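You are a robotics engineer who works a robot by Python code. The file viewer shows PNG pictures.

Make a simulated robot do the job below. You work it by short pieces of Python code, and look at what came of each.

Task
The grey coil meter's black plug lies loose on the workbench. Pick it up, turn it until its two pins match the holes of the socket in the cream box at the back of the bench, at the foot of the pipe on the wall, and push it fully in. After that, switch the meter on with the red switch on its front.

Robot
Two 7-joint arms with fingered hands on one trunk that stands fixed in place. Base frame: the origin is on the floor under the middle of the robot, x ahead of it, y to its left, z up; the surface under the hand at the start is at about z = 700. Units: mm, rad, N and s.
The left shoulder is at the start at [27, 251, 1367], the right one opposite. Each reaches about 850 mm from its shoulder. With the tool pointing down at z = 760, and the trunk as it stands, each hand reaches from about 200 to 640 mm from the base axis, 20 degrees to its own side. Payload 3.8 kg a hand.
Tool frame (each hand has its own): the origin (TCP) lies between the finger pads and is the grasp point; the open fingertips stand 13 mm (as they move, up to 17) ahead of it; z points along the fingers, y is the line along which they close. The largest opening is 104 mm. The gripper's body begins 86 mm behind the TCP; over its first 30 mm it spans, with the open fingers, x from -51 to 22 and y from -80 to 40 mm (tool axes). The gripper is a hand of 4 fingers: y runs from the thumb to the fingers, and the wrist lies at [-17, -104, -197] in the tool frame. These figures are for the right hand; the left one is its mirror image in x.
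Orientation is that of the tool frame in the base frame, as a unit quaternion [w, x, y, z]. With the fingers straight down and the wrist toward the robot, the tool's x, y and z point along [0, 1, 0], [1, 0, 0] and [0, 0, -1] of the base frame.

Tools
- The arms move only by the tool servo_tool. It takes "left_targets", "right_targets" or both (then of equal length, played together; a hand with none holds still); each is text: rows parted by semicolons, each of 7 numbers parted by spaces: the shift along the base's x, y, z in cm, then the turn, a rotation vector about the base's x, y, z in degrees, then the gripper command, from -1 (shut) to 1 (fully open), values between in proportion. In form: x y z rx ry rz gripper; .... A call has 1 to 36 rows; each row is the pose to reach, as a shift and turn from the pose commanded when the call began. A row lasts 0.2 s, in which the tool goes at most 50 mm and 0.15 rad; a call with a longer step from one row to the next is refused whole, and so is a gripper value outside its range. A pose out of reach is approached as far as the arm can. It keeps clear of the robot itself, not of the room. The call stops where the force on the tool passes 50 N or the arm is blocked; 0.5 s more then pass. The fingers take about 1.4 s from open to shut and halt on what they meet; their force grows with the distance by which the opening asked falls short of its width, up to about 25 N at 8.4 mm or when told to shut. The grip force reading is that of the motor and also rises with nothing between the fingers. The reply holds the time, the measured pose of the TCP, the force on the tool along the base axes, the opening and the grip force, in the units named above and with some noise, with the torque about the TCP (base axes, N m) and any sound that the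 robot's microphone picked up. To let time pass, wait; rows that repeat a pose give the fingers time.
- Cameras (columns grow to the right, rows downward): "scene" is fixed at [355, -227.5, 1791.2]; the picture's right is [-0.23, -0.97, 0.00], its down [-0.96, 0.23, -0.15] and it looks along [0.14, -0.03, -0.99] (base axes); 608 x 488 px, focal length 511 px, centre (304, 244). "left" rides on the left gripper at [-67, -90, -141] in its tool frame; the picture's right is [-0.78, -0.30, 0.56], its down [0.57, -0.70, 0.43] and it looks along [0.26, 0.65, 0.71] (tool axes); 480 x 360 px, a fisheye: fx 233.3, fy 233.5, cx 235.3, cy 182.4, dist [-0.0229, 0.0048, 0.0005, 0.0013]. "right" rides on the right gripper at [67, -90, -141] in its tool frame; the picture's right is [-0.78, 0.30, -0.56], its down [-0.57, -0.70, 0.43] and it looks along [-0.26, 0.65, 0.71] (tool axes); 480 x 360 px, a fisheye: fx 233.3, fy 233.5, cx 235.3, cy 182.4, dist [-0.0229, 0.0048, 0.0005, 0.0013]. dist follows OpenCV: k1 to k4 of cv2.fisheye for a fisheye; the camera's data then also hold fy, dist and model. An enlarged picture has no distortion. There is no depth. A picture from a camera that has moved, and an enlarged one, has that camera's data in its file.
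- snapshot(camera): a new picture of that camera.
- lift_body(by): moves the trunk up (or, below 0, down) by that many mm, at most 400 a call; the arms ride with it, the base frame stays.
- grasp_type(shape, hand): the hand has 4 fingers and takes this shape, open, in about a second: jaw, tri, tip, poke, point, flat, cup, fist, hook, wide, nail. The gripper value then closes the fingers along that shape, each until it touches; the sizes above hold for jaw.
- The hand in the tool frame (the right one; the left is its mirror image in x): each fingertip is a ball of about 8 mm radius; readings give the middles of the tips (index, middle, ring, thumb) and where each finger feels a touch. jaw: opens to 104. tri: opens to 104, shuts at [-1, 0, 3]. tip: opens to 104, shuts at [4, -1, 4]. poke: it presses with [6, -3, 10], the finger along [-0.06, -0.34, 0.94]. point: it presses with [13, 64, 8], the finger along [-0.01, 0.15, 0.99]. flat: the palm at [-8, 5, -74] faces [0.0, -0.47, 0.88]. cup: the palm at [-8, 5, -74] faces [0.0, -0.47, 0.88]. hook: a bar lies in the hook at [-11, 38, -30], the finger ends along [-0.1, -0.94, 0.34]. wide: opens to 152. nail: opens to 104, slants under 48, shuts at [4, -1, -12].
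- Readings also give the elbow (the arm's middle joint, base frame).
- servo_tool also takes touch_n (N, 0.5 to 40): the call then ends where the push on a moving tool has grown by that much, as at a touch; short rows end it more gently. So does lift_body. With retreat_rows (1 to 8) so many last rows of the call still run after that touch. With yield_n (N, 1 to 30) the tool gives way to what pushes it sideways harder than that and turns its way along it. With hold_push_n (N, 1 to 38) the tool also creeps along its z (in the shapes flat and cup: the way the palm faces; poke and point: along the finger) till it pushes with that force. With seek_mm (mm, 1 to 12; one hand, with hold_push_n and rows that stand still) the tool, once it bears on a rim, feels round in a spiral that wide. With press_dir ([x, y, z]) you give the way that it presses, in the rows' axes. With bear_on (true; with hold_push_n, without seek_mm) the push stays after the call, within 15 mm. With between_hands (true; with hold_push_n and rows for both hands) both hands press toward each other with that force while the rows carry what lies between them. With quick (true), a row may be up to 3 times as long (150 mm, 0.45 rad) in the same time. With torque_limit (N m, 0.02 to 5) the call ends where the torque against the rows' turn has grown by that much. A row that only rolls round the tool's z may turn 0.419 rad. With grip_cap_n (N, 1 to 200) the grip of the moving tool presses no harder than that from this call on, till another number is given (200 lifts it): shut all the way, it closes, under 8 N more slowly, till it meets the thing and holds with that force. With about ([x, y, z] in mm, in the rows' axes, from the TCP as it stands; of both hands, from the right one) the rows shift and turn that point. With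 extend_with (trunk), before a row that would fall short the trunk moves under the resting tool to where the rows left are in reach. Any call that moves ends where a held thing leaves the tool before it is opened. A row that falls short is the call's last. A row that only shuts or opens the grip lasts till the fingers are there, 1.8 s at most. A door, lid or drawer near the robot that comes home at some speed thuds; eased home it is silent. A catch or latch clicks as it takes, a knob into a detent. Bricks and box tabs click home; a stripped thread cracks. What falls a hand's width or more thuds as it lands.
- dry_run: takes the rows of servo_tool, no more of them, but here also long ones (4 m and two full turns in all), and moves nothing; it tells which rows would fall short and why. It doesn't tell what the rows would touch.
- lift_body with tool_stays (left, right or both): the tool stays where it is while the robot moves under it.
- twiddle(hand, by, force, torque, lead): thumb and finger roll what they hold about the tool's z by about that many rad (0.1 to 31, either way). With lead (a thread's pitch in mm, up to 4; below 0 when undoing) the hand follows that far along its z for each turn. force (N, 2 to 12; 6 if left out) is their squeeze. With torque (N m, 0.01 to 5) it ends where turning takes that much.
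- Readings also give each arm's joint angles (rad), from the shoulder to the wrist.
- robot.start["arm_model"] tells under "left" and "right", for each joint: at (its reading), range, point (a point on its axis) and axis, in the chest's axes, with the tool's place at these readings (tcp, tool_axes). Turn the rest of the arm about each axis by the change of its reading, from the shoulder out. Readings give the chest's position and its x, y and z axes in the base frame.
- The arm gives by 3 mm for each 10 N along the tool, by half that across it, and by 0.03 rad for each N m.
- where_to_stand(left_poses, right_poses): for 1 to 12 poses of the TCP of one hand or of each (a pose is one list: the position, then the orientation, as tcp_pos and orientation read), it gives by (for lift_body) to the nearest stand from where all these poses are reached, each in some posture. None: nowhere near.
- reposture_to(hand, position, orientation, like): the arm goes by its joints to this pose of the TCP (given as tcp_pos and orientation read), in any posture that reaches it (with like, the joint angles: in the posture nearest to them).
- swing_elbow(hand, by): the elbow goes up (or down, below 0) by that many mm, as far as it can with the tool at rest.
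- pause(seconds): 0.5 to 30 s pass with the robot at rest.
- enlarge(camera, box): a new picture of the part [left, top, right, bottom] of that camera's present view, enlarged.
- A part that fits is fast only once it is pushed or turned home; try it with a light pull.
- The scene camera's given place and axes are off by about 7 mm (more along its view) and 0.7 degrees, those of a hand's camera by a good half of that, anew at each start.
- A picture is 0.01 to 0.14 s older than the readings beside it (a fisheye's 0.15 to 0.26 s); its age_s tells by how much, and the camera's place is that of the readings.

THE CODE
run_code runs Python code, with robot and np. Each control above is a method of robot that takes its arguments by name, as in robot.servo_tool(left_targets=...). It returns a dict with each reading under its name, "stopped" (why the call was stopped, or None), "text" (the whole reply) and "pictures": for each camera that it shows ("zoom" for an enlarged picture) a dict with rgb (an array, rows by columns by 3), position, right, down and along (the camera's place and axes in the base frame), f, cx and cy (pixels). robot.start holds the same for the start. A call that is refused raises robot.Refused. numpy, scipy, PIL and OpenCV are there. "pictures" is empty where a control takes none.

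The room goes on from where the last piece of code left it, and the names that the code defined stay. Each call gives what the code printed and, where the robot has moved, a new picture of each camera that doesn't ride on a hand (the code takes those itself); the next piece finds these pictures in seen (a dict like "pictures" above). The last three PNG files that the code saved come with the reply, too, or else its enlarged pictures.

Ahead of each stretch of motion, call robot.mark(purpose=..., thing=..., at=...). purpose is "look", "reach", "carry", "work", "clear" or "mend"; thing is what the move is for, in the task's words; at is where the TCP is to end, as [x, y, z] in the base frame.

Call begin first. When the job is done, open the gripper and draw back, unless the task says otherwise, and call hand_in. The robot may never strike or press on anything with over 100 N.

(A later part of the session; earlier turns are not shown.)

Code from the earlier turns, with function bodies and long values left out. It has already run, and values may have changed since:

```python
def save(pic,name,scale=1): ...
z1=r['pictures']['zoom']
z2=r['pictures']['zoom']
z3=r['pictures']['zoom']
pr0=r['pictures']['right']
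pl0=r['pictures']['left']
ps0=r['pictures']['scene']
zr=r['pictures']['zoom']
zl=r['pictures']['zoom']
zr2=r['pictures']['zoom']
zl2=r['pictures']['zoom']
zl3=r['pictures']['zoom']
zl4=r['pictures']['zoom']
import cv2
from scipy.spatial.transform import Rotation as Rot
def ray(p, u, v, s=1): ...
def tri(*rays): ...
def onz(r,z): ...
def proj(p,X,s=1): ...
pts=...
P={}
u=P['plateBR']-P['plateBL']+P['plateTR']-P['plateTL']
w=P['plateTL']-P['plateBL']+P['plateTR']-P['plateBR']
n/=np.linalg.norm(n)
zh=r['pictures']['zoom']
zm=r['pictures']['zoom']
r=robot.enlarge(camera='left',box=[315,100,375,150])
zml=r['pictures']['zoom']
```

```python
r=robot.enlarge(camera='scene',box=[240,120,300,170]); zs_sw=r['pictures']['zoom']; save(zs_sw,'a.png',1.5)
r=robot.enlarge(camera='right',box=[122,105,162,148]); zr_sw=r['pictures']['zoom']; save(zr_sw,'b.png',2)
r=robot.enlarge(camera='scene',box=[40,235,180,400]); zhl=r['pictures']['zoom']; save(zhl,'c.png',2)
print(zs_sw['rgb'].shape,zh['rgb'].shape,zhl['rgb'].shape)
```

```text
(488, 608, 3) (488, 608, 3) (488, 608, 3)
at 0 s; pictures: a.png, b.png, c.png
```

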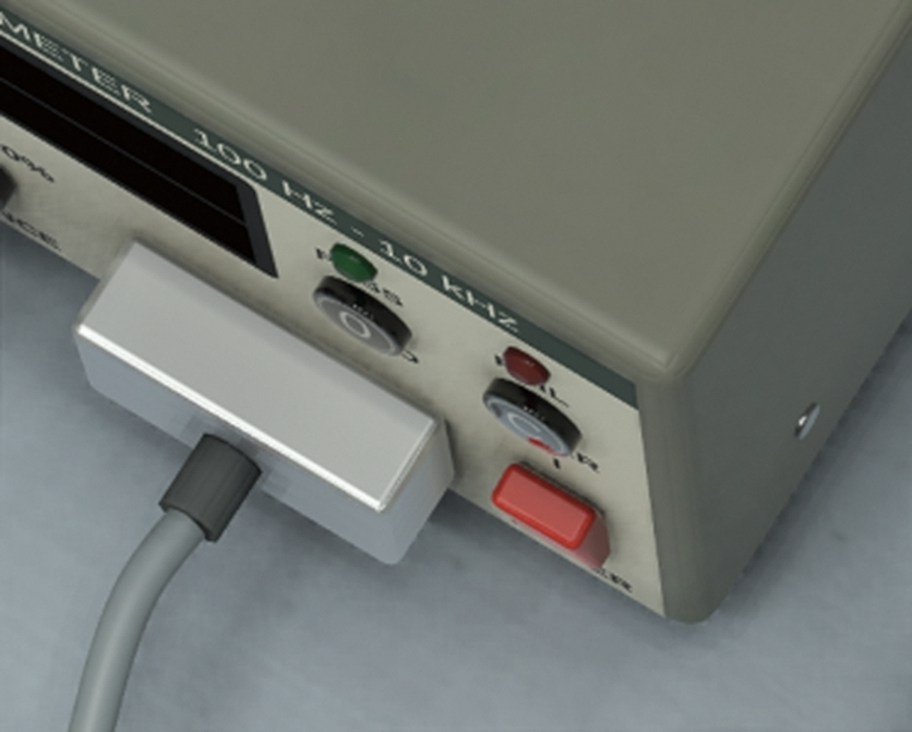

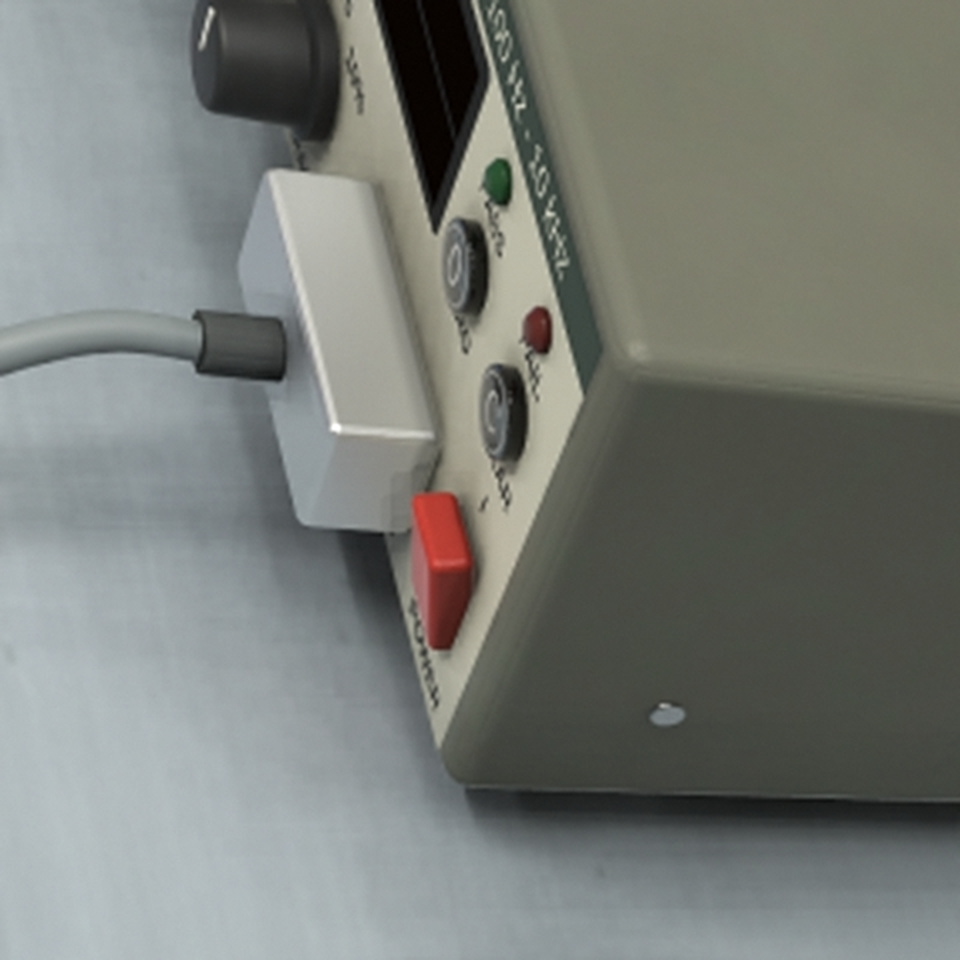

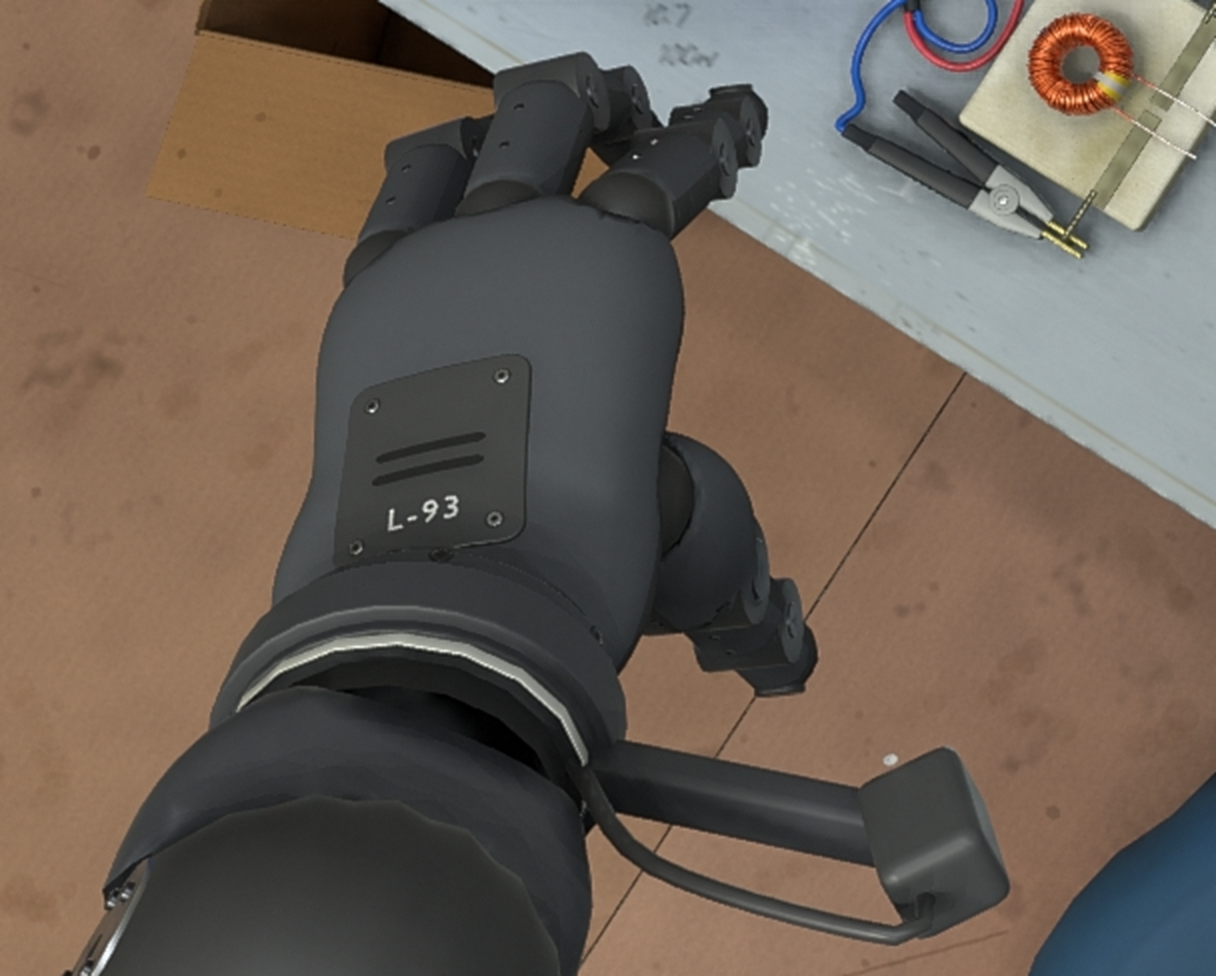

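```python
def Rq(q): return Rot.from_quat([q[1],q[2],q[3],q[0]]).as_matrix()
S=robot.start
RR,pR=Rq(S['right_orientation']),np.array(S['right_tcp_pos'])
RL,pL=Rq(S['left_orientation']),np.array(S['left_tcp_pos'])
def toolray(r,side):
    o,d=r
    if side=='r': return RR.T@(o-pR),RR.T@d
    M=np.diag([-1,1,1.]); return M@RL.T@(o-pL),M@RL.T@d
J={'iPIP':[(zh,262,282,'r'),(zhl,725,156,'l'),(zr,820,73,'r')],
'iDIP':[(zh,218,258,'r'),(zhl,750,122,'l'),(zr,690,148,'r')],
'mPIP':[(zh,370,134,'r'),(zhl,592,93,'l')],
'mDIP':[(zh,320,160,'r'),(zhl,636,95,'l')],
'iMCP':[(zh,405,305,'r'),(zhl,630,222,'l')],
'mMCP':[(zh,545,250,'r'),(zhl,510,228,'l')],
'rMCP':[(zh,700,250,'r'),(zhl,385,275,'l')],
'rPIP':[(zh,580,125,'r'),(zhl,435,160,'l')],
'tIP':[(zh,445,832,'r'),(zhl,792,618,'l')],
'cam':[(zhl,940,840,'l'),(ps0,935,695,'r')],
}
for k,v in J.items():
    print(k,*tri(*[toolray(ray(a[0],a[1],a[2],2),a[3]) for a in v]))
pts2={
'meterTopFR':[(zs_sw,672,365,1.5),(zr_sw,632,355,2),(zml,597,278,2)],
'meterBotFR':[(zs_sw,700,622,1.5),(zr_sw,455,782,2),(zml,668,642,2)],
'screw':[(zs_sw,807,420,1.5),(zr_sw,667,714,2),(zml,689,449,2)],
'swTR':[(zs_sw,577,547,1.5),(zr_sw,434,566,2),(zml,567,561,2)],
'swTL':[(zs_sw,494,498,1.5),(zr_sw,414,499,2),(zml,490,568,2)],
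'swBR':[(zs_sw,600,568,1.5),(zr_sw,434,648,2),(zml,582,605,2)],
'I':[(zs_sw,557,463,1.5),(zr_sw,483,504,2),(zml,524,511,2)],
'C':[(zs_sw,527,423,1.5),(zr_sw,493,414,2),(zml,494,459,2)],
'connTR':[(zs_sw,381,507,1.5),(zr_sw,335,428,2),(zml,411,612,2)],
'connTL':[(zs_sw,78,327,1.5),(zr_sw,270,172,2),(zml,160,625,2)],
'dispBR':[(zs_sw,277,277,1.5),(zr_sw,436,234,2),(zml,275,504,2)],
'bandBR':[(zs_sw,638,408,1.5),(zr_sw,584,399,2),(zml,580,345,2)],
'meterTopBR':[(ps0,688,106,2),(zm,866,695,2),(zl,190,750,2)],
'meterTopFL':[(z3,50,75,1),(zm,250,140,2)],
'cordexit':[(z1,22,27,1),(zm,730,810,2),(zl,198,845,2)],
}
T_=np.array([1,1,0])/2**.5; N_=np.array([-1,1,0])/2**.5
for k,v in pts2.items():
    X,e=tri(*[ray(*a) for a in v]);P[k]=X
    print(k,X,e,'t,n',round(X@T_,1),round(X@N_,1))
```

```text
iPIP [ 17.65  45.91 -32.07] [0.9, 1.0, 0.1]
iDIP [16.53 55.99 -6.93] [1.8, 2.0, 0.2]
mPIP [ -2.34  63.5  -47.84] [0.2, 0.2]
mDIP [  5.45  61.83 -43.5 ] [0.5, 0.5]
iMCP [  6.49  31.64 -65.59] [0.1, 0.1]
mMCP [-11.8   33.18 -81.76] [0.3, 0.3]
rMCP [ -25.03   24.63 -109.21] [0.4, 0.4]
rPIP [-33.68  55.28 -56.7 ] [0.1, 0.1]
tIP [ 19.1  -53.45 -49.76] [0.2, 0.2]
cam [  73.32  -98.83 -170.3 ] [0.0, 0.0]
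meterTopFR [ 694.89 -269.95  819.22] [1.0, 2.2, 1.8] t,n 300.5 -682.2
meterBotFR [ 695.66 -269.9   703.14] [0.8, 1.1, 0.9] t,n 301.1 -682.8
screw [ 713.11 -291.61  731.79] [1.1, 2.1, 1.9] t,n 298.0 -710.4
swTR [ 696.69 -253.82  747.74] [1.1, 1.6, 1.4] t,n 313.2 -672.1
swTL [ 707.29 -243.79  746.04] [1.0, 1.8, 1.7] t,n 327.7 -672.5
swBR [ 700.58 -256.99  724.97] [1.0, 1.6, 1.6] t,n 313.7 -677.1
I [ 707.5  -253.64  755.08] [0.9, 1.9, 1.8] t,n 320.9 -679.6
C [ 707.17 -250.35  775.53] [1.0, 2.2, 2.1] t,n 323.0 -677.1
connTR [ 710.35 -227.49  745.02] [0.9, 1.7, 1.6] t,n 341.4 -663.2
connTL [ 747.46 -190.53  744.67] [0.8, 2.0, 2.0] t,n 393.8 -663.3
dispBR [ 741.19 -220.5   763.51] [0.8, 1.8, 2.0] t,n 368.2 -680.0
bandBR [ 695.86 -265.24  803.9 ] [1.2, 2.2, 2.1] t,n 304.5 -679.6
meterTopBR [ 857.92 -431.57  817.51] [1.3, 3.0, 2.6] t,n 301.5 -911.8
meterTopFL [883.76 -79.95 815.53] [1.2, 1.2] t,n 568.4 -681.4
cordexit [ 835.3  -414.53  718.71] [1.3, 1.5, 1.4] t,n 297.5 -883.8
at 0 s; pictures: none, as the robot has not moved
```

```python
from scipy.optimize import least_squares
allpts={**{k:v for k,v in pts.items() if k not in('plugtop',)},**pts2}
def camid(p):
    pos=np.array(p['position'])
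    return 0 if abs(pos[2]-1791.2)<1 else (1 if pos[1]<-300 else 2)
def corr_ray(r,c):
    o,d=r; return o+c[:3],Rot.from_rotvec(c[3:]).apply(d)
keys=list(allpts)
obs=[(i,camid(a[0]),ray(*a)) for i,k in enumerate(keys) for a in allpts[k]]
sharp={'holeL','holeR','screw','I','C','dispBR','bandBR','connTR','footR','swTR'}
def res(x):
    C=x[:18].reshape(3,6);X=x[18:].reshape(-1,3);o=[]
    for i,c,r in obs:
        oo,d=corr_ray(r,C[c]); v=X[i]-oo
        o+=list((v-d*(v@d))/(0.25 if keys[i] in sharp else 1.2))
    o+=list(C[0,:3]/[4,4,7])+list(C[0,3:]/np.radians(.4))
    for c in(1,2): o+=list(C[c,:3]/2.4)+list(C[c,3:]/np.radians(.27))
    return np.array(o)
x0=np.r_[np.zeros(18),np.concatenate([P[k] for k in keys])]
sol=least_squares(res,x0,loss='soft_l1',x_scale=np.r_[np.tile([1,1,1,.002,.002,.002],3),np.ones(len(keys)*3)])
C0=sol.x[:18].reshape(3,6);print(C0[:,:3],np.degrees(C0[:,3:]))
PB=dict(zip(keys,sol.x[18:].reshape(-1,3)))
for k in keys: print(k,PB[k],'t,n',round(PB[k]@T_,1),round(PB[k]@N_,1),tri(*[corr_ray(ray(*a),C0[camid(a[0])]) for a in allpts[k]])[1])
# plug silhouette points
sil=[(z2,1,[(225,165),(240,151),(268,127),(290,117),(303,124),(320,143),(340,168),(360,192),(366,205),(360,219),(345,232),(305,265),(280,281),(268,274),(245,248),(222,220),(206,200),(204,190),(212,178)]),
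(zr2,2,[(453,250),(490,255),(525,261),(585,271),(603,283),(610,305),(608,360),(605,420),(601,465),(590,484),(565,498),(440,490),(403,484),(387,470),(384,440),(387,360),(392,295),(403,276),(430,257)]),
(zl3,2,[(385,323),(450,328),(560,338),(670,347),(708,356),(714,385),(700,425),(625,565),(570,640),(530,661),(480,662),(420,655),(280,637),(225,629),(198,620),(191,598),(205,555),(260,455),(310,372),(330,346),(355,328)])]
rays_s=[corr_ray(ray(p,u,v,s),C0[camid(p)]) for p,s,L in sil for u,v in L]
def sdbox(q,h,r):
    d=np.abs(q)-(h-r); return np.linalg.norm(np.maximum(d,0),axis=-1)+np.minimum(d.max(-1),0)-r
def plugR(yaw,tilt,roll): return Rot.from_euler('ZYX',[yaw,tilt,roll]).as_matrix()
def silres(rays_,c,R,h,r):
    o=[]
    for oo,d in rays_:
        t0=(c-oo)@d; ts=t0+np.linspace(-35,35,281)
        o.append(sdbox((oo+ts[:,None]*d-c)@R,h,r).min())
    return np.array(o)
def res2(x):
    return np.r_[silres(rays_s,x[:3],plugR(*x[3:6]),x[6:9],x[9])]
s2=least_squares(res2,[667,-478,730,np.radians(-150),0.1,0,18,18,11,4],x_scale=[1,1,1,.03,.03,.03,1,1,1,1],diff_step=None)
print(s2.x[:3],np.degrees(s2.x[3:6]),s2.x[6:],np.std(s2.fun))
cp=s2.x[:3];Rp=plugR(*s2.x[3:6])
print('pin in plug',(PB['pin']-cp)@Rp,'sleeve',(PB['sleeve end']-cp)@Rp)
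```

```text
[[-0.14 -0.71  1.06]
 [ 0.16  0.71  3.5 ]
 [-0.11 -0.43 -4.36]] [[ 0.08  0.16 -0.09]
 [ 0.11  0.01  0.11]
 [-0.03 -0.1  -0.06]]
holeL [ 647.85 -535.89  793.04] t,n 79.2 -837.0 [0.1, 0.1, 0.1]
holeR [ 634.   -549.33  793.24] t,n 59.9 -836.7 [0.1, 0.0, 0.1]
plateBL [ 671.18 -515.02  751.76] t,n 110.4 -838.8 [0.4, 0.3, 0.3]
plateBR [ 612.97 -574.1   750.42] t,n 27.5 -839.4 [0.5, 0.9, 0.4]
plateTL [ 673.04 -515.81  832.39] t,n 111.2 -840.6 [1.0, 1.1, 0.2]
plateTR [ 614.52 -575.6   831.52] t,n 27.5 -841.5 [0.8, 0.4, 0.4]
boxTL [ 690.24 -509.05  846.24] t,n 128.1 -848.0 [0.1, 0.5, 0.5]
boxTR [ 606.58 -591.59  846.55] t,n 10.6 -847.2 [0.4, 0.8, 0.4]
boxBR [ 607.75 -593.    697.72] t,n 10.4 -849.1 [0.1, 0.3, 0.4]
footR [ 598.55 -606.55  698.59] t,n -5.7 -852.1 [0.0, 0.0, 0.1]
pin [ 667.99 -465.52  697.26] t,n 143.2 -801.5 [0.4, 0.4]
sleeve end [ 637.79 -492.22  724.28] t,n 102.9 -799.0 [0.3, 0.3, 0.2]
meterTopFR [ 690.71 -268.64  824.06] t,n 298.5 -678.4 [0.6, 0.6, 0.4]
meterBotFR [ 690.87 -268.44  710.12] t,n 298.7 -678.3 [0.4, 0.7, 0.7]
screw [ 708.41 -290.01  737.97] t,n 295.8 -706.0 [0.1, 0.1, 0.2]
swTR [ 692.02 -252.56  754.18] t,n 310.8 -667.9 [0.2, 0.3, 0.5]
swTL [ 702.42 -242.64  752.53] t,n 325.1 -668.3 [0.2, 0.1, 0.2]
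swBR [ 695.76 -255.68  731.69] t,n 311.2 -672.8 [0.2, 0.2, 0.1]
I [ 702.73 -252.4   761.28] t,n 318.4 -675.4 [0.1, 0.0, 0.1]
C [ 702.49 -249.17  781.39] t,n 320.6 -672.9 [0.0, 0.2, 0.2]
connTR [ 705.34 -226.51  751.73] t,n 338.6 -658.9 [0.1, 0.1, 0.1]
connTL [ 741.83 -190.01  751.74] t,n 390.2 -658.9 [0.2, 0.2, 0.2]
dispBR [ 735.91 -219.64  769.92] t,n 365.1 -675.7 [0.1, 0.1, 0.1]
bandBR [ 691.55 -263.94  809.06] t,n 302.4 -675.6 [0.1, 0.1, 0.1]
meterTopBR [ 852.96 -429.36  821.47] t,n 299.5 -906.7 [0.6, 0.8, 0.3]
meterTopFL [875.73 -81.53 825.15] t,n 561.6 -676.9 [1.0, 1.0]
cordexit [ 829.87 -412.05  724.42] t,n 295.4 -878.2 [0.8, 1.2, 1.4]
[ 667.61 -476.05  727.88] [-151.49   10.41    2.35] [19.93 17.53 11.83  5.56] 0.24533686753670936
pin in plug [  0.26 -10.34 -30.68] sleeve [34.02  0.08  2.59]
at 0 s; pictures: none, as the robot has not moved
```

```python
def quat(R):
    q=Rot.from_matrix(R).as_quat(); q=np.r_[q[3],q[:3]]
    return q*(1 if q[np.argmax(abs(q))]>0 else -1)
UP=np.array([0,0,1.]);INS=-N_
def Rtool_in_plug(theta,alpha=0,psi=0):
    R0=np.diag([-1,1,-1.])   # tool axes in plug frame
    return Rot.from_euler('x',np.radians(alpha)).as_matrix()@Rot.from_euler('z',np.radians(psi)).as_matrix()@R0@Rot.from_euler('y',np.radians(-theta)).as_matrix()
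Rp_ins=np.stack([-UP,np.cross(N_,-UP),N_],1)
print(Rp_ins,np.linalg.det(Rp_ins))
H=(PB['holeL']+PB['holeR'])/2
for th in (0,10,20,30,40,50):
    Rt=Rtool_in_plug(th)
    g=list(cp)+list(quat(Rp@Rt)); i=list(H+N_*12)+list(quat(Rp_ins@Rt))
    out=[]
    for ps in ([g],[i],[g,i]):
        r=robot.where_to_stand(right_poses=[[float(a) for a in p] for p in ps]); out.append(r['text'].replace('\n',' | '))
    print(th,(Rp@Rt)[:,2],(Rp_ins@Rt)[:,2],out)
print(r.keys())
```

```text
[[-0.   -0.71 -0.71]
 [-0.   -0.71  0.71]
 [-1.    0.    0.  ]] 0.9999999999999999
0 [ 0.18  0.05 -0.98] [ 0.71 -0.71  0.  ] ['by: -400.0', 'by: -400.0', 'by: -400.0']
10 [ 0.03 -0.03 -1.  ] [ 0.7  -0.7  -0.17] ['by: -400.0', 'by: -400.0', 'by: -400.0']
20 [-0.13 -0.11 -0.99] [ 0.66 -0.66 -0.34] ['by: -500.0', 'by: -400.0', 'by: -500.0']
30 [-0.28 -0.19 -0.94] [ 0.61 -0.61 -0.5 ] ['by: -500.0', 'by: -400.0', 'by: -500.0']
40 [-0.42 -0.26 -0.87] [ 0.54 -0.54 -0.64] ['by: -500.0', 'by: -400.0', 'by: -500.0']
50 [-0.55 -0.33 -0.77] [ 0.45 -0.45 -0.77] ['by: -500.0', 'by: -400.0', 'by: -500.0']
dict_keys(['stopped', 'text', 'by', 'pictures'])
at 0 s; pictures: scene
```

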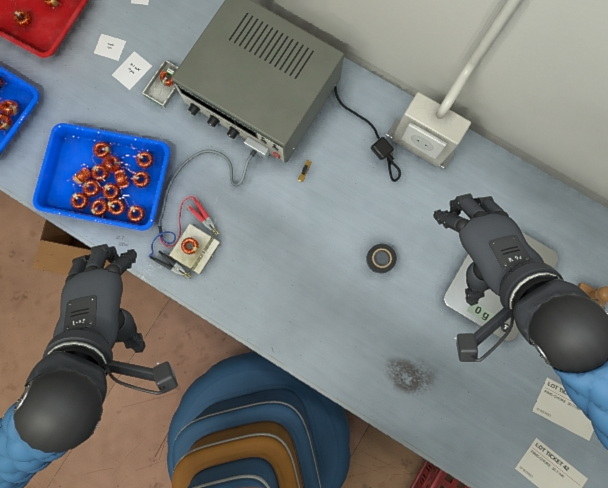

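```python
AM=robot.start['arm_model']
def fk(q,side='right',full=False):
    m=AM[side];R=np.eye(3);p=np.zeros(3);ptsj=[];axs=[]
    for i in range(7):
        a=np.array(m['axis'][i]);a=a/np.linalg.norm(a);c=np.array(m['point'][i])
        ptsj.append(R@c+p);axs.append(R@a)
        Ri=Rot.from_rotvec(a*(q[i]-m['at'][i])).as_matrix()
        p=R@(c-Ri@c)+p;R=R@Ri
    tcp=R@np.array(m['tcp'])+p;Rt=R@np.array(m['tool_axes']).T
    return (tcp,Rt,np.array(ptsj),np.array(axs)) if full else (tcp,Rt)
Rc=np.array(S['chest axes']).T;pc=np.array(S['chest position'])
t_,R_,pj,ax=fk(S['right_joint angles'],full=True)
print(Rc@t_+pc,S['right_tcp_pos'],Rc@R_,(Rc@pj.T).T+pc)
print(np.linalg.norm(pj[3]-pj[1]),np.linalg.norm(pj[5]-pj[3]))
def row(p0,R0,p,R,g):
    return ' '.join('%.3f'%v for v in list((np.array(p)-p0)/10)+list(np.degrees(Rot.from_matrix(R@R0.T).as_rotvec()))+[g])
r=robot.dry_run(right_targets=row(pR,RR,cp,Rp@Rtool_in_plug(30),1))
print(r['text'])
# probe the reach: the hand pointing along x, at several heights
Rf=Rot.from_euler('y',-np.pi/2+np.arctan2(104,197)).as_matrix()@RR
for z in (800,1000,1200):
    o=[]
    for x in range(700,1300,50):
        r=robot.where_to_stand(right_poses=[[float(x),-251.,float(z)]+[float(a) for a in quat(Rf)]]);o.append((x,r['by']))
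    print(z,o)
```

```text
[ 388.72 -452.26 1104.11] [389.2, -451.9, 1103.6] [[-0.  1.  0.]
 [ 1.  0. -0.]
 [-0.  0. -1.]] [[  27.79 -182.29 1367.34]
 [  27.81 -251.39 1367.36]
 [  11.02 -341.49 1336.57]
 [   0.75 -556.87 1263.69]
 [  99.69 -546.23 1269.78]
 [ 284.32 -469.16 1300.66]
 [ 317.43 -469.09 1256.77]]
323.7237560936593 299.12019700140576
right hand would fall short: row 1 (row 1: the arm is stretched; short by 133.0 mm and 0.332 rad; the last pose is in reach with the trunk moved by -350.0 mm; with extend_with the robot looks for a place from which the rows are in reach)
right fingertips at the last pose, as now bent (base frame): [[704.0, -523.0, 725.0], [685.0, -534.0, 732.0], [665.0, -543.0, 743.0], [638.0, -423.0, 726.0]]
800 [(700, -300.0), (750, -400.0), (800, -400.0), (850, -500.0), (900, -500.0), (950, -500.0), (1000, None), (1050, None), (1100, None), (1150, None), (1200, None), (1250, None)]
1000 [(700, -200.0), (750, -200.0), (800, -300.0), (850, -400.0), (900, -500.0), (950, -500.0), (1000, None), (1050, None), (1100, None), (1150, None), (1200, None), (1250, None)]
1200 [(700, 0.0), (750, -100.0), (800, -300.0), (850, -300.0), (900, -400.0), (950, None), (1000, None), (1050, None), (1100, None), (1150, None), (1200, None), (1250, None)]
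at 0 s; pictures: scene
```

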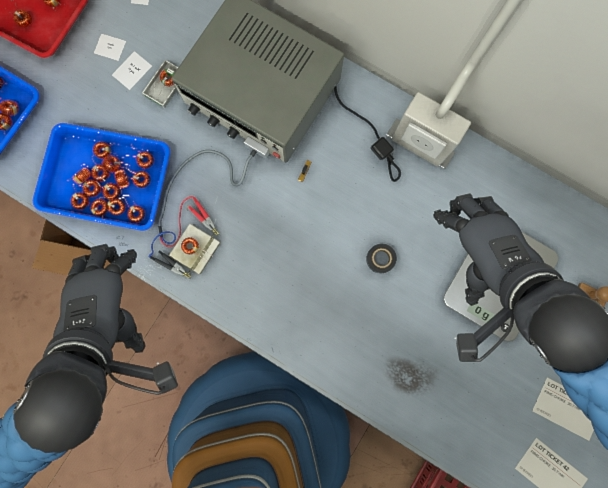

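```python
robot.mark(purpose='reach',thing="the coil meter's black plug",at=[668,-476,730])
r=robot.lift_body(by=-250)
print(r['text']); last=r
```

```text
t: 3.6
left_tcp_pos: [440.3, -10.4, 836.0]
left_orientation: [-0.025, 0.706, 0.707, -0.023]
left_wrist_force: [0.3, -0.3, 0.3]
left_torque: [0.02, 0.04, 0.0]
left_opening: 103.7
left_gripper_force: 0.0
left_shape: jaw
left_fingertips: [[-12.9, 58.5, 2.3], [11.0, 60.4, 4.3], [35.3, 60.2, 0.2], [-0.1, -60.7, 1.1]]
left_joint angles: [0.515, -0.182, -0.754, 2.063, -0.314, -2.004, 0.595]
left_elbow: [211.3, 170.1, 833.6]
right_tcp_pos: [389.0, -452.0, 855.5]
right_orientation: [-0.002, 0.706, 0.708, 0.0]
right_wrist_force: [0.0, -0.1, -1.1]
right_torque: [0.0, 0.0, -0.01]
right_opening: 103.4
right_gripper_force: 0.1
right_shape: jaw
right_fingertips: [[11.6, 59.0, 3.7], [-11.0, 60.1, 3.7], [-34.7, 60.4, 0.1], [0.6, -59.9, 1.3]]
right_joint angles: [-0.374, 0.918, 0.684, 2.309, 1.004, -1.339, 0.258]
right_elbow: [9.7, -517.9, 946.0]
trunk travel left (down, up): [-267.0, 489.0]
chest position: [60.8, -0.5, 1120.9]
chest axes: [[0.9875, 0.0002, -0.1576], [0.0, 1.0, 0.0011], [0.1576, -0.0011, 0.9875]]
at 4 s; pictures: scene
```

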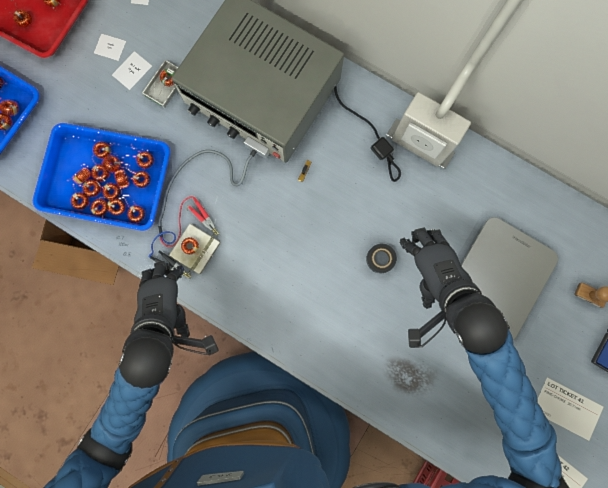

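```python
r=robot.grasp_type(shape='tip',hand='right');print(r['text']);last=r
r=robot.enlarge(camera='scene',box=[385,215,505,335]); zh2=r['pictures']['zoom']; save(zh2,'a.png',2)
r=robot.snapshot(camera='right'); pr1=r['pictures']['right']; save(pr1,'b.png',2)
r=robot.snapshot(camera='left'); pl1=r['pictures']['left']; save(pl1,'c.png',2)
```

```text
t: 4.5
left_tcp_pos: [440.0, -10.8, 835.9]
left_orientation: [-0.025, 0.706, 0.708, -0.024]
left_wrist_force: [0.6, 0.3, 0.0]
left_torque: [0.03, 0.01, -0.01]
left_opening: 103.7
left_gripper_force: 0.1
left_shape: jaw
left_fingertips: [[-12.9, 58.5, 2.3], [11.0, 60.4, 4.3], [35.3, 60.2, 0.2], [-0.1, -60.7, 1.1]]
left_joint angles: [0.515, -0.183, -0.756, 2.061, -0.314, -2.004, 0.595]
left_elbow: [211.3, 170.1, 833.6]
right_tcp_pos: [389.0, -452.0, 855.1]
right_orientation: [-0.002, 0.706, 0.708, 0.0]
right_wrist_force: [-0.1, 1.1, 1.1]
right_torque: [0.01, -0.01, -0.04]
right_opening: 98.2
right_gripper_force: 0.0
right_shape: tip
right_fingertips: [[12.0, 58.1, 3.0], [-10.7, -3.8, -40.7], [-29.4, -7.1, -51.5], [0.6, -59.9, 1.3]]
right_joint angles: [-0.374, 0.918, 0.684, 2.307, 1.004, -1.339, 0.258]
right_elbow: [9.7, -517.9, 946.0]
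trunk travel left (down, up): [-267.0, 489.0]
chest position: [60.8, -0.5, 1120.8]
chest axes: [[0.9875, 0.0002, -0.1577], [0.0, 1.0, 0.0011], [0.1577, -0.0011, 0.9875]]
at 4 s; pictures: scene, a.png, b.png, c.png
```

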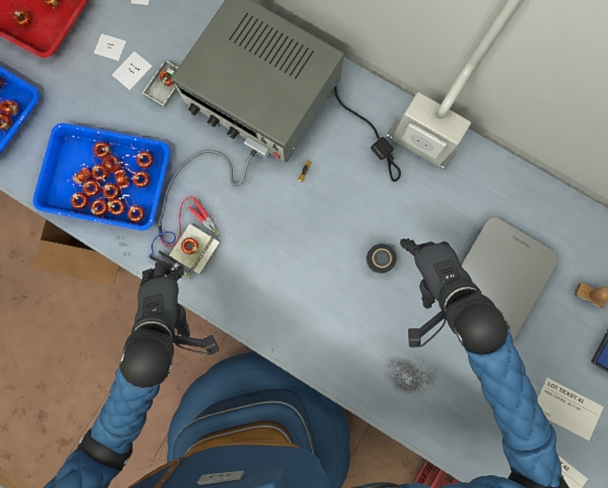

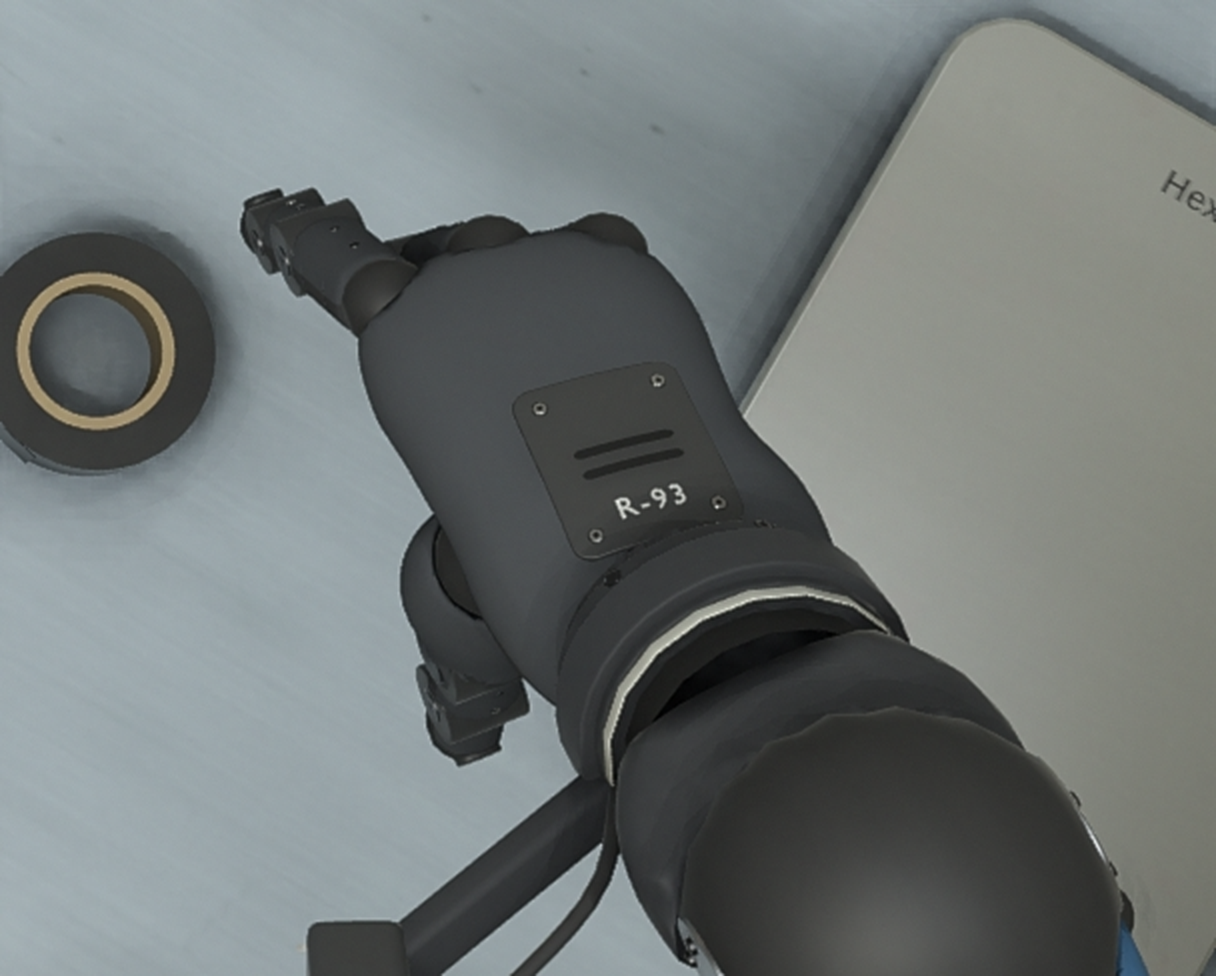

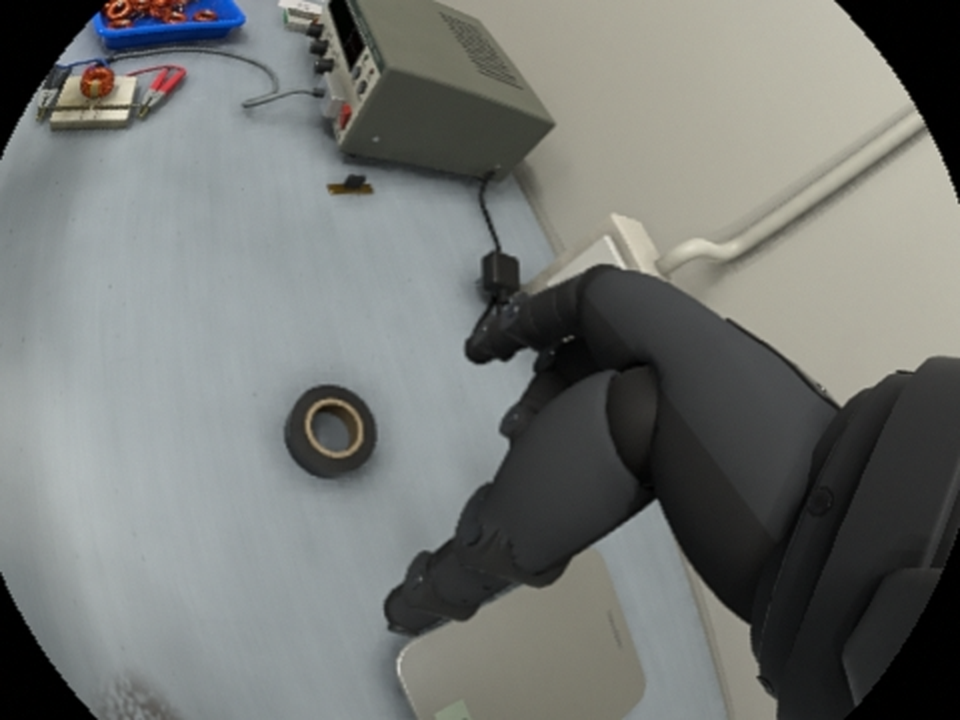

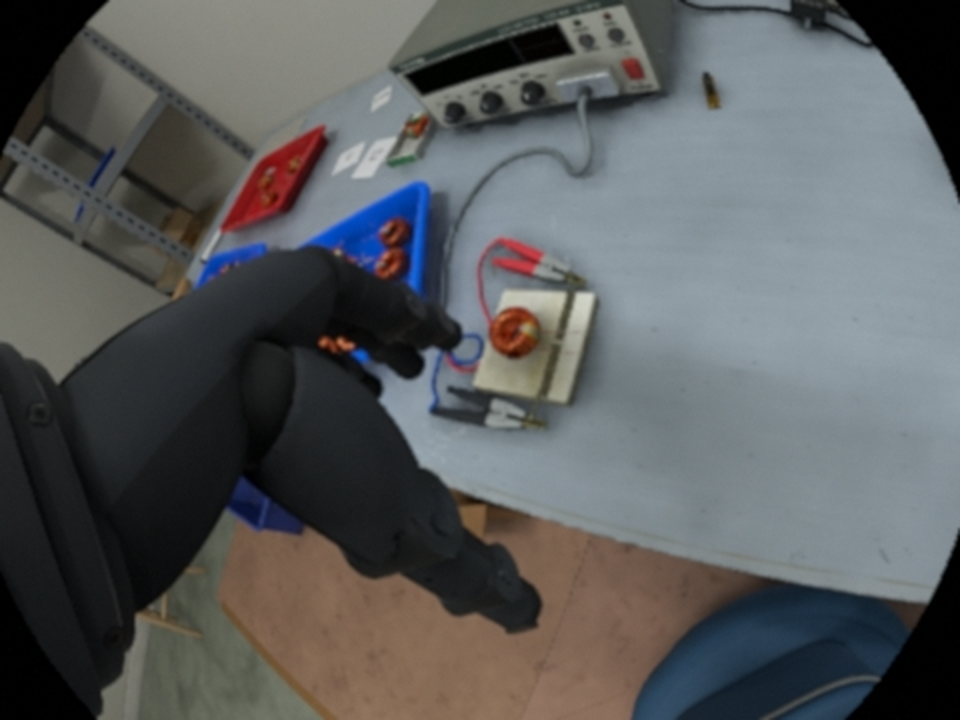

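```python
r=robot.enlarge(camera='right',box=[230,117,272,159]); zr3=r['pictures']['zoom']; save(zr3,'a.png',2)
r=robot.enlarge(camera='left',box=[385,0,425,30]); zl5=r['pictures']['zoom']; save(zl5,'b.png',2)
r=robot.enlarge(camera='right',box=[152,30,200,80]); zr4=r['pictures']['zoom']; save(zr4,'c.png',2)
```

```text
at 4 s; pictures: a.png, b.png, c.png
```

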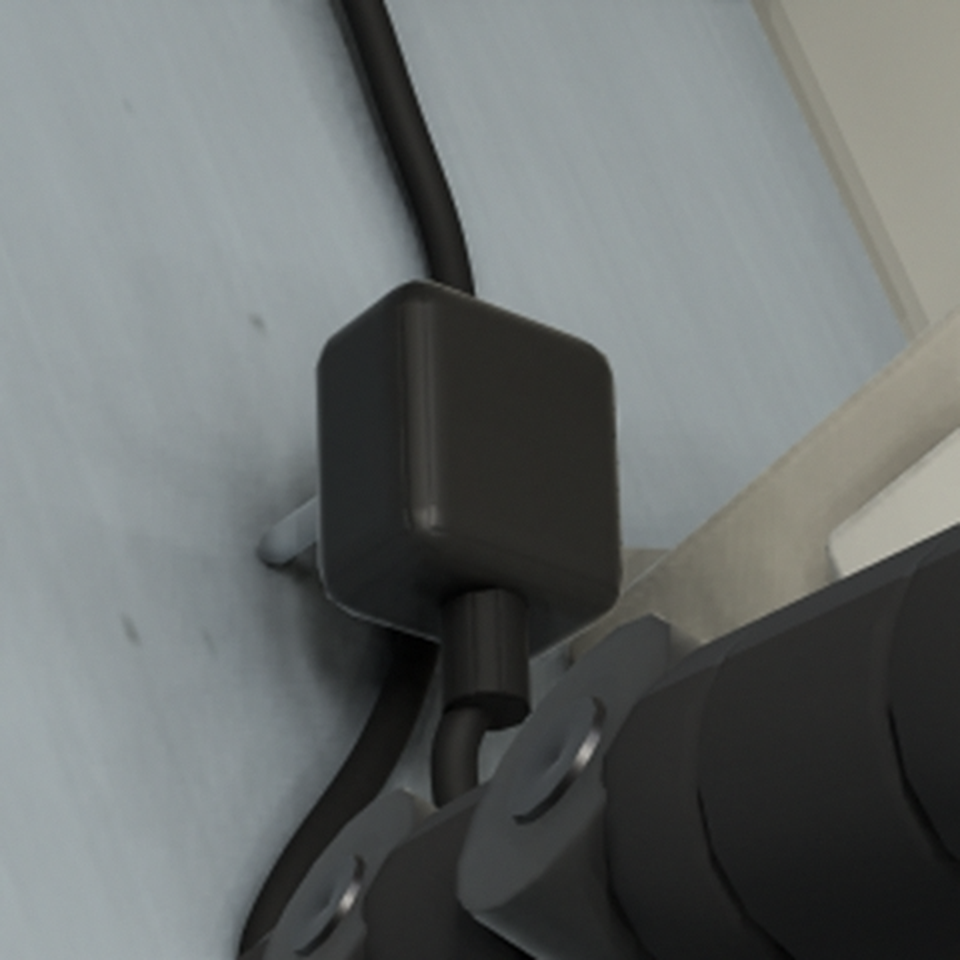

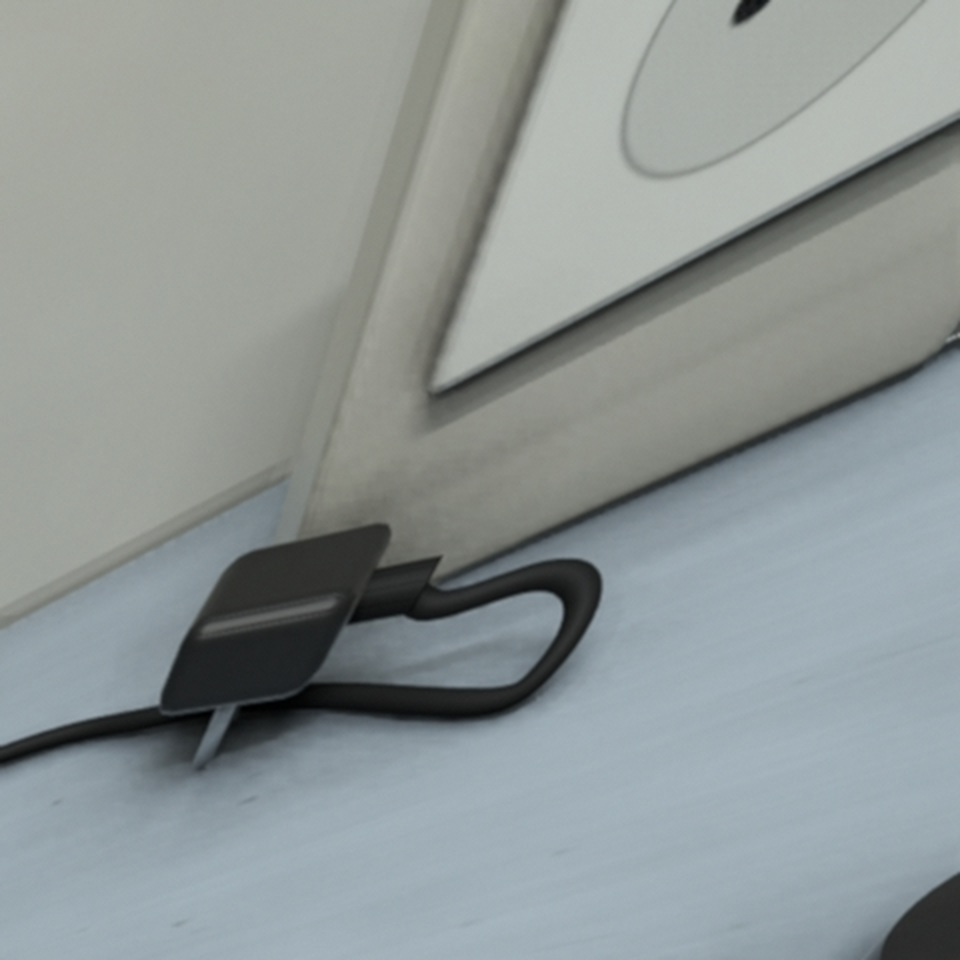

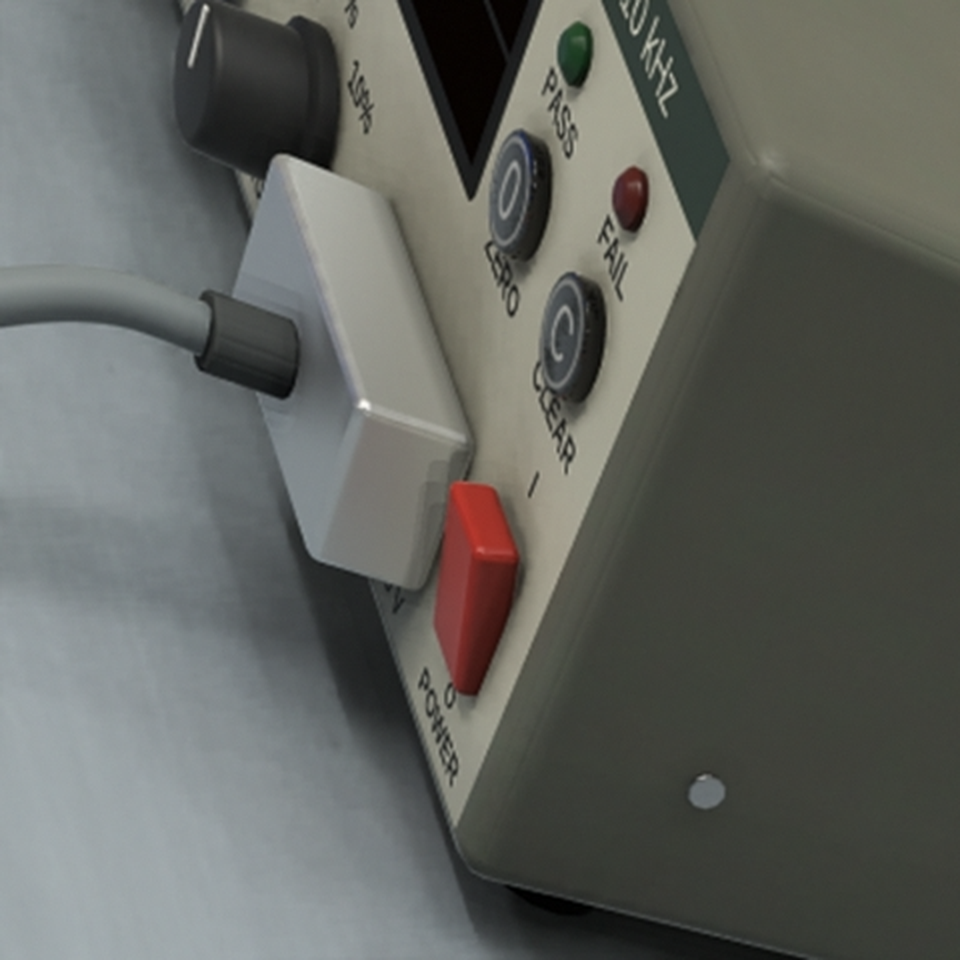

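```python
for p in (z1,z2,z3,zs_sw,ps0,zh,zhl,zh2): p['cam']=0;p['pose']=0
for p in (zr,zr2,zm,zr_sw,pr0): p['cam']=1;p['pose']=1
for p in (zl,zl2,zl3,zl4,zml,pl0): p['cam']=2;p['pose']=2
for p in (zr3,zr4,pr1): p['cam']=1;p['pose']=3
for p in (zl5,pl1): p['cam']=2;p['pose']=4
for k,a in {'screw':(zr4,706,792,2),'I':(zr4,533,485,2),'C':(zr4,561,335,2),'dispBR':(zr4,472,202,2),'bandBR':(zr4,697,241,2),'connTR':(zr4,365,405,2),'swTR':(zr4,477,554,2),'swTL':(zr4,453,488,2),'swBR':(zr4,458,692,2),'pin':(zr3,270,556,2),'sleeve end':(zr3,486,711,2),'plateBL':(zl5,432,392,2)}.items():
    allpts[k].append(a)
allpts['pin'].append((zl5,200,765,2)); allpts['sleeve end'].append((zl5,424,586,2))
def camR(p): return np.stack([p['right'],p['down'],p['along']],1)
def cray(p,r,C,D):
    o,d=r;Rm=camR(p);c=C[p['cam']]+(D[p['pose']] if p['pose']<len(D) else 0)
    return o+Rm@c[:3],Rot.from_rotvec(Rm@c[3:]).apply(d)
def bundle():
    global CC,DD,PB
    keys=list(allpts);obs=[(i,a[0],ray(*a)) for i,k in enumerate(keys) for a in allpts[k]]
    nP=max(o[1]['pose'] for o in obs)+1;n0=18+6*nP
    def res(x):
        C=x[:18].reshape(3,6);D=x[18:n0].reshape(-1,6);X=x[n0:].reshape(-1,3);o=[]
        for i,p,r in obs:
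            oo,d=cray(p,r,C,D); v=X[i]-oo
            o+=list((v-d*(v@d))/(0.2 if keys[i] in sharp else 1.0))
        o+=list(C[0,:3]/[4,4,7])+list(C[0,3:]/np.radians(.4))
        for c in(1,2): o+=list(C[c,:3]/2.4)+list(C[c,3:]/np.radians(.27))
        o+=list((D[:,:3]/0.35).ravel())+list((D[:,3:]/0.0012).ravel())
        return np.array(o)
    x0=np.r_[np.zeros(n0),np.concatenate([tri(*[ray(*a) for a in allpts[k]])[0] for k in keys])]
    sol=least_squares(res,x0,loss='soft_l1',x_scale=np.r_[np.tile([1,1,1,.002,.002,.002],3+nP),np.ones(len(keys)*3)])
    CC=sol.x[:18].reshape(3,6);DD=sol.x[18:n0].reshape(-1,6);PB=dict(zip(keys,sol.x[n0:].reshape(-1,3)))
    print(np.c_[CC[:,:3],np.degrees(CC[:,3:])]);print(np.c_[DD[:,:3],np.degrees(DD[:,3:])])
    for k in keys: print(k,PB[k],'t,n',round(PB[k]@T_,1),round(PB[k]@N_,1),tri(*[cray(a[0],ray(*a),CC,DD) for a in allpts[k]])[1])
bundle()
sil+= [(zr3,2,[(418,280),(440,284),(500,305),(585,340),(604,355),(613,380),(619,480),(622,570),(615,605),(590,628),(545,655),(430,638),(360,618),(330,598),(321,560),(319,470),(317,375),(325,345),(360,317),(395,290)]),
(zl5,2,[(380,523),(320,535),(245,552),(226,568),(200,612),(172,665),(160,700),(167,714),(200,711),(285,699),(305,688),(335,642),(380,560),(390,535)])]
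def fitplug():
    global cp,Rp,hp,rp
    rays_s=[cray(p,ray(p,u,v,s),CC,DD) for p,s,L in sil for u,v in L]
    s2=least_squares(lambda x:silres(rays_s,x[:3],plugR(*x[3:6]),x[6:9],x[9]),[667,-476,728,np.radians(-151),0.18,0,20,17.5,12,5],x_scale=[1,1,1,.03,.03,.03,1,1,1,1])
    print(s2.x[:3],np.degrees(s2.x[3:6]),s2.x[6:],np.std(s2.fun))
    cp=s2.x[:3];Rp=plugR(*s2.x[3:6]);hp=s2.x[6:9];rp=s2.x[9]
    print('pin in plug',(PB['pin']-cp)@Rp,'sleeve',(PB['sleeve end']-cp)@Rp)
fitplug()
```

```text
[[ 0.47  0.18  3.04 -0.24  0.02  0.09]
 [ 1.15 -3.57 -3.64  0.01 -0.13 -0.05]
 [ 3.31  0.75  1.86  0.03  0.06  0.  ]]
[[ 0.    0.    0.01 -0.01  0.    0.  ]
 [-0.04  0.01 -0.04 -0.03 -0.03 -0.01]
 [ 0.06 -0.03 -0.05  0.03  0.03 -0.01]
 [ 0.06 -0.06  0.    0.03  0.02  0.01]
 [-0.02  0.05  0.08 -0.03 -0.02  0.01]]
holeL [ 643.84 -533.35  798.22] t,n 78.1 -832.4 [0.1, 0.1, 0.0]
holeR [ 630.13 -546.66  798.46] t,n 59.0 -832.1 [0.1, 0.0, 0.1]
plateBL [ 666.58 -512.55  757.86] t,n 108.9 -833.8 [0.3, 0.2, 0.5, 0.2]
plateBR [ 609.2  -571.21  756.14] t,n 26.9 -834.7 [0.5, 0.9, 0.4]
plateTL [ 668.88 -513.48  837.1 ] t,n 109.9 -836.1 [1.0, 1.1, 0.2]
plateTR [ 610.88 -572.64  836.45] t,n 27.0 -836.9 [0.7, 0.3, 0.4]
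boxTL [ 685.93 -506.75  850.8 ] t,n 126.7 -843.3 [0.1, 0.5, 0.4]
boxTR [ 603.04 -588.46  851.36] t,n 10.3 -842.5 [0.4, 0.8, 0.4]
boxBR [ 603.95 -589.96  703.98] t,n 9.9 -844.2 [0.1, 0.3, 0.4]
footR [ 594.82 -603.37  704.88] t,n -6.0 -847.3 [0.0, 0.0, 0.1]
pin [ 662.65 -463.29  704.71] t,n 141.0 -796.2 [0.5, 0.7, 0.4, 0.6]
sleeve end [ 633.61 -489.92  730.36] t,n 101.6 -794.5 [0.5, 0.2, 0.2, 0.5, 0.2]
meterTopFR [ 686.45 -268.66  828.53] t,n 295.4 -675.4 [0.6, 0.5, 0.4]
meterBotFR [ 686.41 -268.54  715.69] t,n 295.5 -675.3 [0.4, 0.7, 0.7]
screw [ 703.87 -289.92  743.15] t,n 292.7 -702.7 [0.1, 0.1, 0.2, 0.0]
swTR [ 687.77 -252.75  758.82] t,n 307.6 -665.0 [0.2, 0.4, 0.4, 0.2]
swTL [ 697.88 -242.97  757.77] t,n 321.7 -665.3 [0.2, 0.1, 0.2, 0.1]
swBR [ 691.37 -255.88  736.82] t,n 307.9 -669.8 [0.2, 0.2, 0.0, 0.1]
I [ 698.28 -252.65  766.3 ] t,n 315.1 -672.4 [0.1, 0.0, 0.1, 0.1]
C [ 697.95 -249.35  786.39] t,n 317.2 -669.8 [0.1, 0.3, 0.2, 0.2]
connTR [ 700.84 -227.01  756.83] t,n 335.1 -656.1 [0.1, 0.1, 0.2, 0.1]
connTL [ 736.98 -190.82  756.74] t,n 386.2 -656.1 [0.2, 0.2, 0.2]
dispBR [ 731.24 -220.18  774.61] t,n 361.4 -672.8 [0.1, 0.1, 0.1, 0.1]
bandBR [ 687.06 -263.99  814.08] t,n 299.2 -672.5 [0.1, 0.3, 0.1, 0.2]
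meterTopBR [ 847.14 -427.9   825.84] t,n 296.4 -901.6 [0.7, 0.9, 0.3]
meterTopFL [869.81 -83.3  829.08] t,n 556.1 -674.0 [1.0, 1.0]
cordexit [ 824.1  -410.81  729.8 ] t,n 292.2 -873.2 [0.8, 1.1, 1.3]
[ 663.02 -473.97  734.04] [-151.2    10.76    0.9 ] [19.67 17.33 11.8   5.49] 0.2884551745808146
pin in plug [  0.74 -10.   -29.56] sleeve [33.55 -0.14  2.64]
at 4 s; pictures: none, as the robot has not moved
```

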